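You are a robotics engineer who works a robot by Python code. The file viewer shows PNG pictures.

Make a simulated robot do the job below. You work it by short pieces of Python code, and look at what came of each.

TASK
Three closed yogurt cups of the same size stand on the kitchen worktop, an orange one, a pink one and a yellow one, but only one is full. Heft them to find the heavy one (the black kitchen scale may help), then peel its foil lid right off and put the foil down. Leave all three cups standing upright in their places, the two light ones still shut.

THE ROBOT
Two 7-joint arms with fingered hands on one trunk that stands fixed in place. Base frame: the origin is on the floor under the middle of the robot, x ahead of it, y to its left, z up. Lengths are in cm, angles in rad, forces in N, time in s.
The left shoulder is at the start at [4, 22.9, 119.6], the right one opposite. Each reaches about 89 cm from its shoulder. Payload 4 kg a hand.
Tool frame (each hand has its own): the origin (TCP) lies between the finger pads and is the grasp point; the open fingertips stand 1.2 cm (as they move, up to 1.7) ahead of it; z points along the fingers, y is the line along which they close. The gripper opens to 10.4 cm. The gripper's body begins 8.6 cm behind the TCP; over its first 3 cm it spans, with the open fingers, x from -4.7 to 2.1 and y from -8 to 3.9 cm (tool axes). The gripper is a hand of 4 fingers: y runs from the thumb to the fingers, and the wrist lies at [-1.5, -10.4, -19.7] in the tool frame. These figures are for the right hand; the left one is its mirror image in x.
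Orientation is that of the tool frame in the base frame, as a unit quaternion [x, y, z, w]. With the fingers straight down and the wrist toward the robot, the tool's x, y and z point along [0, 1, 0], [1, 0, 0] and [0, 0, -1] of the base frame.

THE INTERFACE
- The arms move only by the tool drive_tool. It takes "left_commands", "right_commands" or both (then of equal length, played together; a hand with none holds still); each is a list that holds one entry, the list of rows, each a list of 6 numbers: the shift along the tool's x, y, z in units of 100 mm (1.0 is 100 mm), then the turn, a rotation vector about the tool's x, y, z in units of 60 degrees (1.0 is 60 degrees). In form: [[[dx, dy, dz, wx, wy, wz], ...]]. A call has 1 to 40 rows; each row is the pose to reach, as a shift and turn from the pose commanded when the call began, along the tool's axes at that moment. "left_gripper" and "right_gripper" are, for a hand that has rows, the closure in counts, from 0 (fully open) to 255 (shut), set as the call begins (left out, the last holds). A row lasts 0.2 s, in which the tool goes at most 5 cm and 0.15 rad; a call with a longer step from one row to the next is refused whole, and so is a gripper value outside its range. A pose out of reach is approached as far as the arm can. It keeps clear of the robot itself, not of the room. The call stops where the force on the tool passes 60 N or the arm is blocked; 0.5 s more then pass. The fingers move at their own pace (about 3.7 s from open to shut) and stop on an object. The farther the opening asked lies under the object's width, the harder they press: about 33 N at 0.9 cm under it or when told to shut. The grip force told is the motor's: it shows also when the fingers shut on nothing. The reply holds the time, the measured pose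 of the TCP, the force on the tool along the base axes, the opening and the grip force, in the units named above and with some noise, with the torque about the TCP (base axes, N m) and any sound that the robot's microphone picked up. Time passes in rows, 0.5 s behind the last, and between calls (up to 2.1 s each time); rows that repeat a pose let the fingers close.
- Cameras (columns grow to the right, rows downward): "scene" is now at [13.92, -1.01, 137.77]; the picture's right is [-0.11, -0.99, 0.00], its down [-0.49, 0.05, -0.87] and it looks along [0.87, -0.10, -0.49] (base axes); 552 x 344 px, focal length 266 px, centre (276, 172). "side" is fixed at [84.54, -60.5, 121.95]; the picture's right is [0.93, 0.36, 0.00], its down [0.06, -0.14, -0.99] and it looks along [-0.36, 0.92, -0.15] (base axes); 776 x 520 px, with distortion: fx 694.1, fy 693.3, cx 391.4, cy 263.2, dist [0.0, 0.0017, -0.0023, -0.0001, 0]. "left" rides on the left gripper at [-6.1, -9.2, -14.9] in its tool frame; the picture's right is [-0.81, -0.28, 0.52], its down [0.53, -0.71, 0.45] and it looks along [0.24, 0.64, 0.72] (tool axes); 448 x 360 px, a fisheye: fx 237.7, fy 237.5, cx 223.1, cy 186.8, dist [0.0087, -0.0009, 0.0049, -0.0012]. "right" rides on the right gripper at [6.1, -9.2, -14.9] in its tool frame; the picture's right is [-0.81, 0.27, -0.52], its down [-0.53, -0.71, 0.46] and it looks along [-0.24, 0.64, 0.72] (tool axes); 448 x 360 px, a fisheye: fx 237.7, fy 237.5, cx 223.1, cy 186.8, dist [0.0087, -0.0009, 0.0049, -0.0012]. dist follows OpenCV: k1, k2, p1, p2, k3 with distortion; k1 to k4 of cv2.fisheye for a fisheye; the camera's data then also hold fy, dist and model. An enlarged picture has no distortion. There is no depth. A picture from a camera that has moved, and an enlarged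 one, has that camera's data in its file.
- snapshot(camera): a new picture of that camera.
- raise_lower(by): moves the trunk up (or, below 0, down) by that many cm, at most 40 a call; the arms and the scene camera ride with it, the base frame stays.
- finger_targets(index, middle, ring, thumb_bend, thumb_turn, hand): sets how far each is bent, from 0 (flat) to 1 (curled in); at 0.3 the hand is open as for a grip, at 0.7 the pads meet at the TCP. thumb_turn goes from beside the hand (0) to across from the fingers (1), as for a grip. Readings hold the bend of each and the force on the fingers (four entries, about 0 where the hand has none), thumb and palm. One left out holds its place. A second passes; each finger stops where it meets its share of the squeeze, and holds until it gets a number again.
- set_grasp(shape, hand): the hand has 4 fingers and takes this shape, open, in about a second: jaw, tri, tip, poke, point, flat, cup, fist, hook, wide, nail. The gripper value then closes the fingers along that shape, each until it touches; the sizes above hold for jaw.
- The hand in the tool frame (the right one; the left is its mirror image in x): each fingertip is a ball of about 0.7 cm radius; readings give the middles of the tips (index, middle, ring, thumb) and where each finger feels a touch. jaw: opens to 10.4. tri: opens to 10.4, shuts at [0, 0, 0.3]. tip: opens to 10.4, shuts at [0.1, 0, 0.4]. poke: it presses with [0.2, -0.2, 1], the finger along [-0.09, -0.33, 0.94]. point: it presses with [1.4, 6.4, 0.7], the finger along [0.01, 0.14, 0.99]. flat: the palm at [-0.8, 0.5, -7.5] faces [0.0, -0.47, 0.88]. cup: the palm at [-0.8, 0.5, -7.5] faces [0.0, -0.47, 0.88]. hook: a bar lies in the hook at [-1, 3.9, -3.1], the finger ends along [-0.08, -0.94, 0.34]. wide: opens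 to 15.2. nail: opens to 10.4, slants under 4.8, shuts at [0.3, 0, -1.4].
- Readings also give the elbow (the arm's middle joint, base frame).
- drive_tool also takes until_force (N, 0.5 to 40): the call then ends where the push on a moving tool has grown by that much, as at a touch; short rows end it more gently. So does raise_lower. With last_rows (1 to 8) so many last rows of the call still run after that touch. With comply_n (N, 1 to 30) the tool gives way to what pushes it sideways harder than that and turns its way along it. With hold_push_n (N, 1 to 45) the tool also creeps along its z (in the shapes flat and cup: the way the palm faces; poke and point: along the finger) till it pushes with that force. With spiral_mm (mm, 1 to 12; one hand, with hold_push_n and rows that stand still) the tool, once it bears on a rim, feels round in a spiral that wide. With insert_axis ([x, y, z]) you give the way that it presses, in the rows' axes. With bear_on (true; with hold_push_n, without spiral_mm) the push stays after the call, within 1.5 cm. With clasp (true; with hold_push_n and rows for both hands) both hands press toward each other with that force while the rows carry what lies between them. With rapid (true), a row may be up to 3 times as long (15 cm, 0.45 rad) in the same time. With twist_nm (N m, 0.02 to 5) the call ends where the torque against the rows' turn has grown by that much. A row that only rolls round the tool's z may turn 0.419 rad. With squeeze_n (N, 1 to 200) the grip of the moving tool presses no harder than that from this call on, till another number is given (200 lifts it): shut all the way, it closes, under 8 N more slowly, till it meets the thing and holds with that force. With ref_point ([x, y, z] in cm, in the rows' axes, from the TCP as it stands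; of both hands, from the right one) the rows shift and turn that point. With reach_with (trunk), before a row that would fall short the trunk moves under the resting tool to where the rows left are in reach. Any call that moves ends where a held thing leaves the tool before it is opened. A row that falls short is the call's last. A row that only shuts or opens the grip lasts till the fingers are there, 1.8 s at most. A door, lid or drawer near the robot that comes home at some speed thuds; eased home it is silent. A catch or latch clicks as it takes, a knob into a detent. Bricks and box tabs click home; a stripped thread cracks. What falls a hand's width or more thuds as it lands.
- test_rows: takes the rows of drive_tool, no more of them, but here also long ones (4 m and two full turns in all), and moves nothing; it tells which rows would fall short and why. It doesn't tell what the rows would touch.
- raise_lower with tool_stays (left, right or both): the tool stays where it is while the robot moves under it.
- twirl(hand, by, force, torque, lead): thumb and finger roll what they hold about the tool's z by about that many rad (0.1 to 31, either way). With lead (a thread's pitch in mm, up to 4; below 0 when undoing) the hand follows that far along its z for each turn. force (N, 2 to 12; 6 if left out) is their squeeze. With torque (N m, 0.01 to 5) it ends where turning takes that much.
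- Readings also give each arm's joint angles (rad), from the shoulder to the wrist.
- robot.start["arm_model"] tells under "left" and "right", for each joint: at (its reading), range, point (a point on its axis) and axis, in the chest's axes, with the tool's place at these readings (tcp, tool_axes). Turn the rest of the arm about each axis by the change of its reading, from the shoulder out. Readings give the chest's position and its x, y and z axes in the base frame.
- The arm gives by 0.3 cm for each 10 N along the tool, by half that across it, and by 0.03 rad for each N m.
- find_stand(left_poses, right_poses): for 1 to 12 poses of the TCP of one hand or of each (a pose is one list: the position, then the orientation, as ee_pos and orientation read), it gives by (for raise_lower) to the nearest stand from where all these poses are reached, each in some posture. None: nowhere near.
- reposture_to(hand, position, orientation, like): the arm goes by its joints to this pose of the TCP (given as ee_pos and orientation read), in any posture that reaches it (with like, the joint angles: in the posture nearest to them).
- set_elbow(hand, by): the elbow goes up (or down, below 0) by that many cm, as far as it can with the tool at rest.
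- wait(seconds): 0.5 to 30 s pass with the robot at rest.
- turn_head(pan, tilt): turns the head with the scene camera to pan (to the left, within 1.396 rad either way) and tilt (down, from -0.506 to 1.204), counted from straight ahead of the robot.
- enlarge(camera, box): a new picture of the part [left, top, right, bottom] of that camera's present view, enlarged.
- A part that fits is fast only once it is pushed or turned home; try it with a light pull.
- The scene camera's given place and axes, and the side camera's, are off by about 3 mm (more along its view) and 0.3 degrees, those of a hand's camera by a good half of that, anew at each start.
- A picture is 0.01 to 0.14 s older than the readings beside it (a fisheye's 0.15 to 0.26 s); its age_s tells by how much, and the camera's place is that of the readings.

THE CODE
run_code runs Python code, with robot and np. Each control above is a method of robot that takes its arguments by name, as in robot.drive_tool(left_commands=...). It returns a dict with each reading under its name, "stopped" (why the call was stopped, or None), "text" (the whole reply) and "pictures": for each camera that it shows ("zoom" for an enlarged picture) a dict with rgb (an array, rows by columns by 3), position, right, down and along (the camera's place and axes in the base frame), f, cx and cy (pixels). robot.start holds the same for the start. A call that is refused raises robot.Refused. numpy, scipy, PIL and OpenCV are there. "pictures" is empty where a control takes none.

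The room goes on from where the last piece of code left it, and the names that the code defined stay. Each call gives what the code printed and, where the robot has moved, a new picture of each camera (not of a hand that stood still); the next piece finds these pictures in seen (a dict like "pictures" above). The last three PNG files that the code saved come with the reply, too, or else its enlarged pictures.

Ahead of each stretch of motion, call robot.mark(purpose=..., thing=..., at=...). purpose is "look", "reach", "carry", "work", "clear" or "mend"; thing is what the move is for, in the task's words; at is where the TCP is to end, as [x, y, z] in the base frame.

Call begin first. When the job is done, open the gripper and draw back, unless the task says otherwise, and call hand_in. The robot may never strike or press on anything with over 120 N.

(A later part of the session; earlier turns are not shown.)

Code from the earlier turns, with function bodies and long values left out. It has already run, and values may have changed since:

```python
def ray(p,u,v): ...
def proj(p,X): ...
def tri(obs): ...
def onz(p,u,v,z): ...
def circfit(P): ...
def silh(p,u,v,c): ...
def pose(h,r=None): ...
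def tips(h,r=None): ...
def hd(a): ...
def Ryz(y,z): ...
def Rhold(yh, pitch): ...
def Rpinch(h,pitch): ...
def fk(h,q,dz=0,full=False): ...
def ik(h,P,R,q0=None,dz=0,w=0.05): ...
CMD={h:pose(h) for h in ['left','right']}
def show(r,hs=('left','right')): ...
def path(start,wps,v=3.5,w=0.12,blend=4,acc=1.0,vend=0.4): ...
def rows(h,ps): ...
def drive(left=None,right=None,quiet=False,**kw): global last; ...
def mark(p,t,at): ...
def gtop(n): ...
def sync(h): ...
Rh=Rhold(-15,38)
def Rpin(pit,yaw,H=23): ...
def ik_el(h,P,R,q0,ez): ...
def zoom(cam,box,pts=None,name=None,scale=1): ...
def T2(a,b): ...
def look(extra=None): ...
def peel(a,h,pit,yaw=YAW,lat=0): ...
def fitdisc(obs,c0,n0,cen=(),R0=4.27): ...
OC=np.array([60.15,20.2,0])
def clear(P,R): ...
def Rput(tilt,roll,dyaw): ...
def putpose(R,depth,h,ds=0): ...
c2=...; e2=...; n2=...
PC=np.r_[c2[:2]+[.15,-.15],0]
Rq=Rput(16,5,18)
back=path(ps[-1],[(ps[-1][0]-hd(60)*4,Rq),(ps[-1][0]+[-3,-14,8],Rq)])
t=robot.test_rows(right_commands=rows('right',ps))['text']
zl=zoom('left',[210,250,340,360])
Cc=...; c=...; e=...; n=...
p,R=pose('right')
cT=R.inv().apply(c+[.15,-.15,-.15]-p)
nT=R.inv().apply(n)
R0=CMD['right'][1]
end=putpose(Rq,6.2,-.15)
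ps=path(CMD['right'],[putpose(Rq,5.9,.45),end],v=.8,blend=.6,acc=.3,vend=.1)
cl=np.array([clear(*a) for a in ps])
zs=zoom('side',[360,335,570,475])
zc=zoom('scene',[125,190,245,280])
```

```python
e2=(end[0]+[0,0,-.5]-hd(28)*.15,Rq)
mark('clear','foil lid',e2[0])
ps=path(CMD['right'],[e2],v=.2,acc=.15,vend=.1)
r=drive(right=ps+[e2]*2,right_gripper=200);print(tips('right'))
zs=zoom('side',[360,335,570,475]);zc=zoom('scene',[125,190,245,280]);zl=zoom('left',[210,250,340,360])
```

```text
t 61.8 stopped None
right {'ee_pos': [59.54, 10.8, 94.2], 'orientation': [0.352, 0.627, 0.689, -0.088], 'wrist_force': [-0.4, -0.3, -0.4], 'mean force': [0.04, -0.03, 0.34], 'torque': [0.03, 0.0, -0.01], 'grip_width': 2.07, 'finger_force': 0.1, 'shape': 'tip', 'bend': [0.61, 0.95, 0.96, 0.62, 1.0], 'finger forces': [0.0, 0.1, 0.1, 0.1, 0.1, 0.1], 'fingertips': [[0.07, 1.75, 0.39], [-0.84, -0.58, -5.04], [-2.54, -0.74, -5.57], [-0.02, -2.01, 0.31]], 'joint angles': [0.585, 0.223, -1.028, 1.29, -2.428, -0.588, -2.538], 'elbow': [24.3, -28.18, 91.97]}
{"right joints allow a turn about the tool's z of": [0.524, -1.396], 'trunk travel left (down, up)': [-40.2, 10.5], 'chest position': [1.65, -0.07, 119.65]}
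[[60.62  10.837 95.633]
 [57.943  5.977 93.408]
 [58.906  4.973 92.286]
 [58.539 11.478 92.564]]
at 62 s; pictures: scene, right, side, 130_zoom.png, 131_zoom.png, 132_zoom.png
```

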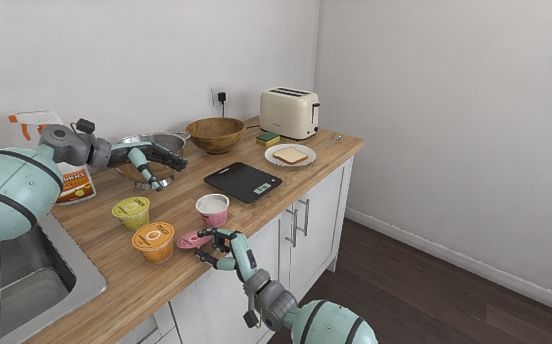

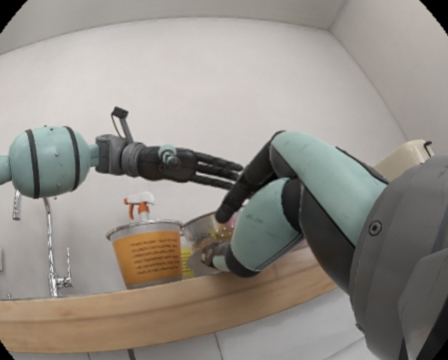

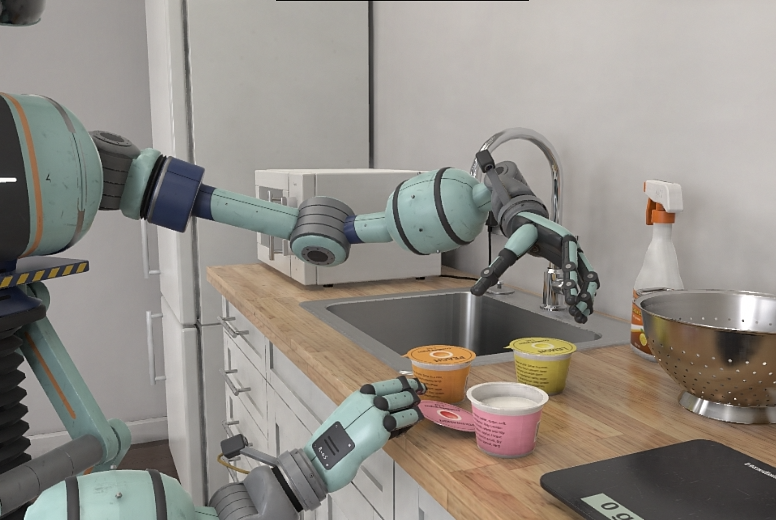

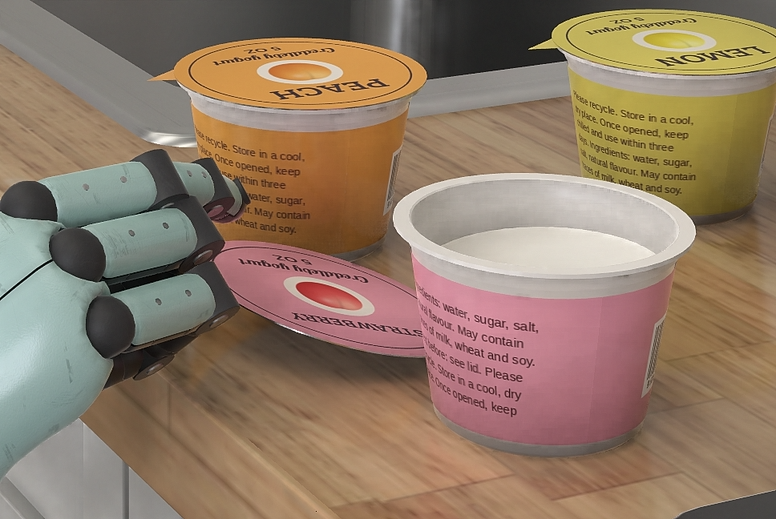

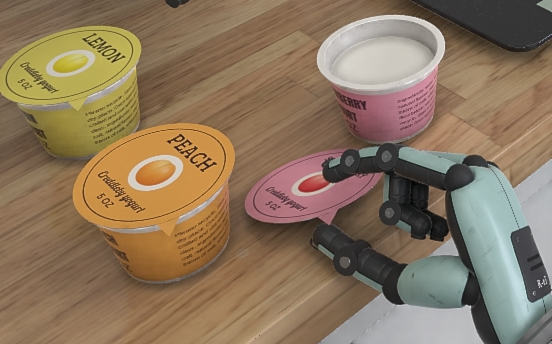

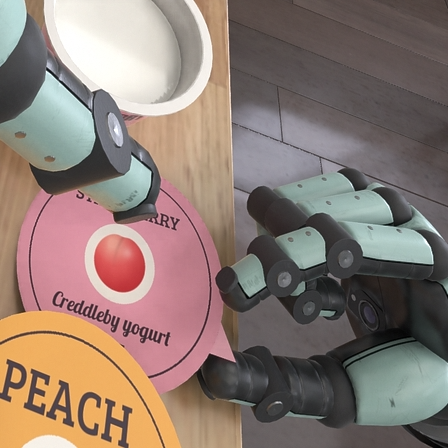

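```python
e3=(e2[0]+np.array([-1.4,.15,0]),Rq)
ps=path(CMD['right'],[e3],v=.5,acc=.25,vend=.2)
t=robot.test_rows(right_commands=rows('right',ps))['text'];print(len(ps),t)
assert 'every row is in reach' in t
mark('clear','foil lid',e3[0])
r=drive(right=ps);print(tips('right'))
zs=zoom('side',[360,335,570,475]);zc=zoom('scene',[125,190,245,280]);zl=zoom('left',[210,250,340,360])
```

```text
5 every row is in reach
right fingertips at the last pose, as now bent (base frame): [[59.2, 10.9, 95.7], [56.5, 6.0, 93.5], [57.4, 5.1, 92.3], [57.1, 11.6, 92.6]]
t 63.1 stopped None
right {'ee_pos': [58.16, 10.95, 94.16], 'orientation': [0.352, 0.627, 0.689, -0.088], 'wrist_force': [0.4, 0.1, 0.1], 'torque': [0.0, -0.03, -0.01], 'grip_width': 2.17, 'finger_force': 0.0, 'shape': 'tip', 'bend': [0.61, 0.93, 0.95, 0.61, 1.0], 'finger forces': [0.0, 0.0, 0.0, 0.1, 0.0, 0.0], 'fingertips': [[0.07, 1.75, 0.39], [-0.76, -0.42, -4.78], [-2.56, -0.7, -5.48], [0.05, -1.88, 0.26]], 'joint angles': [0.546, 0.232, -1.014, 1.347, -2.424, -0.569, -2.574], 'elbow': [23.05, -28.14, 91.16]}
{"right joints allow a turn about the tool's z of": [0.524, -1.222], 'trunk travel left (down, up)': [-40.2, 10.5], 'chest position': [1.64, -0.09, 119.65]}
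[[59.24  10.987 95.593]
 [56.691  6.361 93.536]
 [57.597  5.192 92.263]
 [57.162 11.579 92.672]]
at 63 s; pictures: scene, right, side, 136_zoom.png, 137_zoom.png, 138_zoom.png
```

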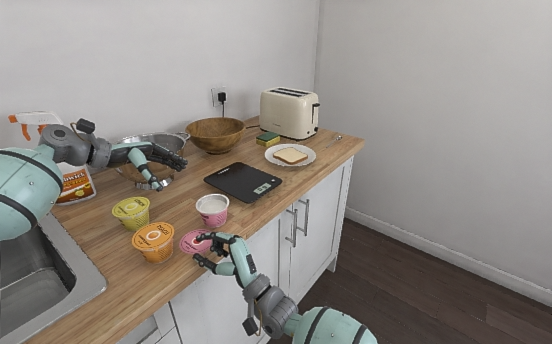

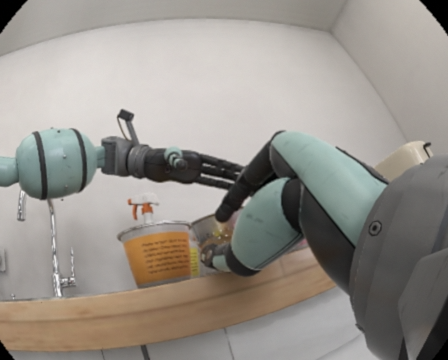

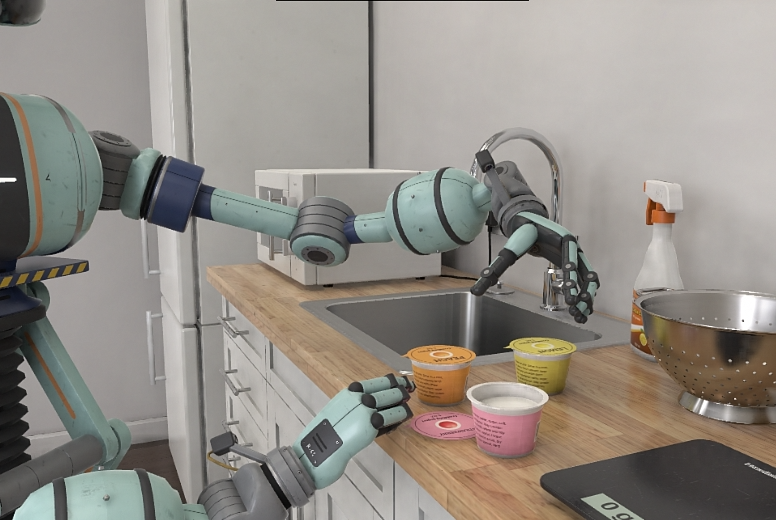

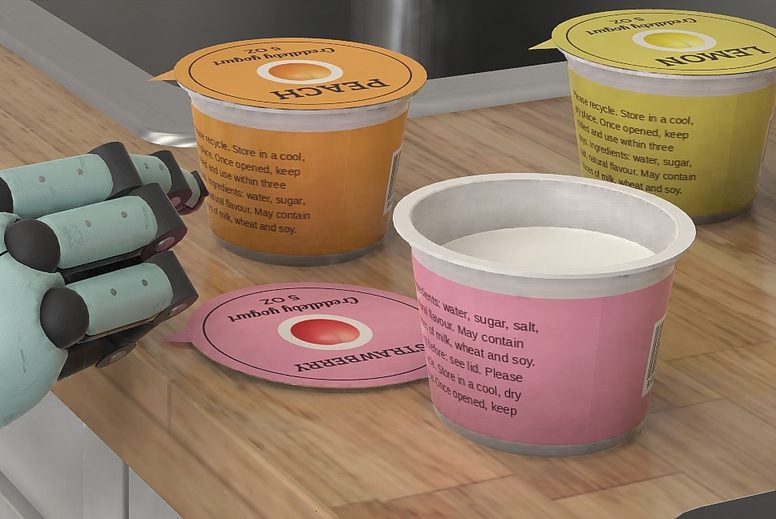

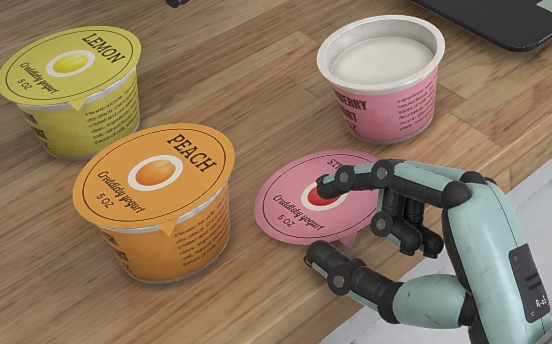

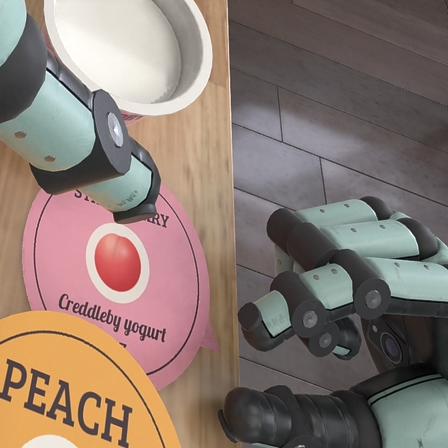

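```python
Re=np.array([56.,-6.,105.])
pr=path(CMD['right'],[(e3[0]+[-1,-4,3],Rq),(Re,Rq)],v=2.2,acc=.7,blend=3)
pl=path(CMD['left'],[(np.array([64.,22.,113.]),Rh)],v=1.3,acc=.4)
nn=max(len(pr),len(pl));pr+=[pr[-1]]*(nn-len(pr));pl+=[pl[-1]]*(nn-len(pl))
t=robot.test_rows(right_commands=rows('right',pr),left_commands=rows('left',pl))['text'];print(nn,t)
assert 'every row is in reach' in t
mark('clear','foil lid and yogurt cups',Re)
r=drive(right=pr,left=pl,right_gripper=0)
zs=zoom('side',[385,320,595,470]);zc=zoom('scene',[100,180,240,275])
```

```text
13 every row is in reach
left fingertips at the last pose, as now bent (base frame): [[69.5, 19.8, 113.3], [69.9, 20.7, 111.9], [70.3, 22.0, 110.8], [58.2, 23.3, 112.9]]
right fingertips at the last pose, as now bent (base frame): [[57.0, -6.0, 106.6], [54.4, -10.7, 104.5], [55.2, -11.8, 103.3], [54.9, -5.4, 103.6]]
t 66.0 stopped None
left {'ee_pos': [64.17, 22.06, 112.92], 'orientation': [0.714, 0.548, -0.347, 0.264], 'wrist_force': [-0.5, 0.2, 0.9], 'torque': [0.01, 0.01, 0.0], 'grip_width': 9.8, 'finger_force': 0.0, 'shape': 'jaw', 'bend': [0.31, 0.3, 0.3, 0.34, 0.97], 'finger forces': [0.0, 0.0, 0.0, 0.0, 0.1, 0.0], 'fingertips': [[-0.58, 5.73, 0.3], [1.11, 5.86, 0.4], [2.82, 6.01, 0.04], [-0.05, -6.0, 0.18]], 'joint angles': [1.141, 0.778, -0.635, 1.328, 1.78, -1.253, 0.396], 'elbow': [28.42, 45.78, 111.01]}
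right {'ee_pos': [56.03, -6.17, 105.1], 'orientation': [0.354, 0.627, 0.689, -0.088], 'wrist_force': [-0.3, 0.1, 0.4], 'torque': [0.03, -0.01, 0.0], 'grip_width': 9.45, 'finger_force': 0.0, 'shape': 'tip', 'bend': [0.32, 0.93, 0.95, 0.35, 0.98], 'finger forces': [0.1, 0.1, 0.0, 0.1, 0.0, 0.0], 'fingertips': [[-0.04, 5.58, 0.37], [-0.76, -0.42, -4.78], [-2.56, -0.7, -5.48], [-0.17, -5.94, 0.08]], 'joint angles': [0.483, 0.712, -0.81, 1.854, -2.272, -0.389, -2.461], 'elbow': [18.44, -43.59, 96.29]}
{"left joints allow a turn about the tool's z of": [1.047, -1.745], "right joints allow a turn about the tool's z of": [0.873, -1.396], 'trunk travel left (down, up)': [-40.2, 10.5], 'chest position': [1.62, -0.08, 119.63]}
at 66 s; pictures: scene, right, left, side, 142_zoom.png, 143_zoom.png
```

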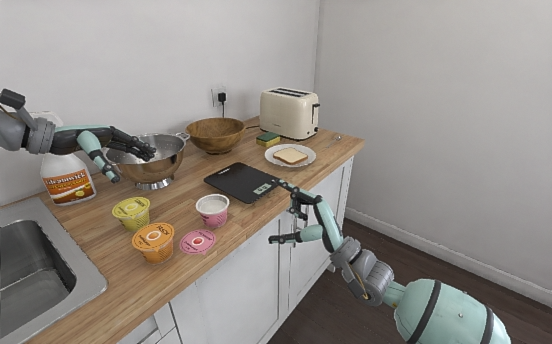

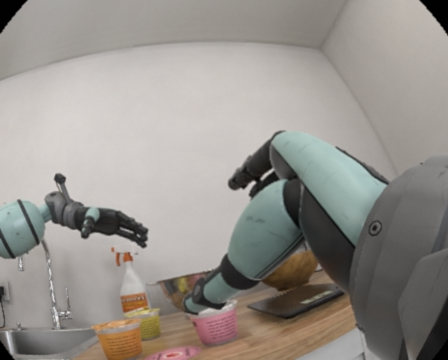

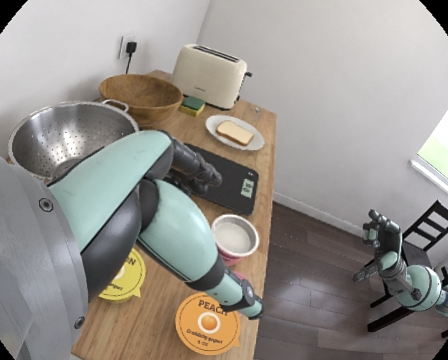

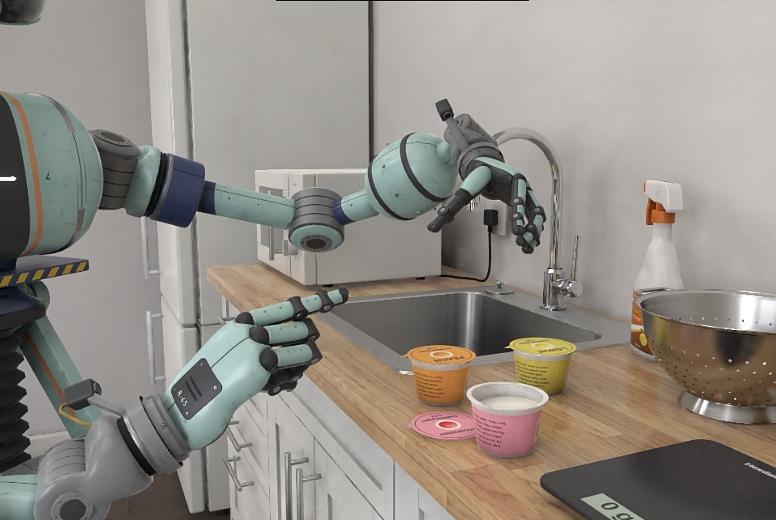

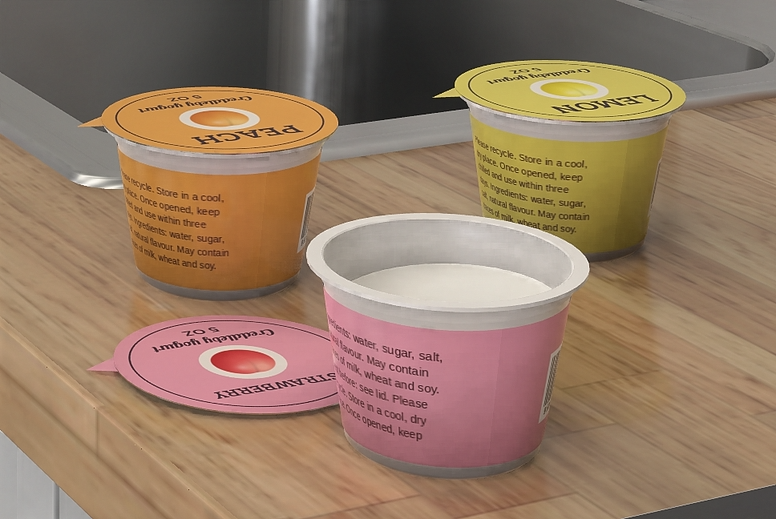

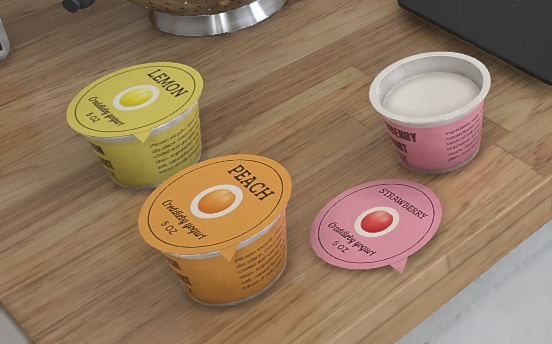

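Request:
hand_in()

```text
Handed in.
```

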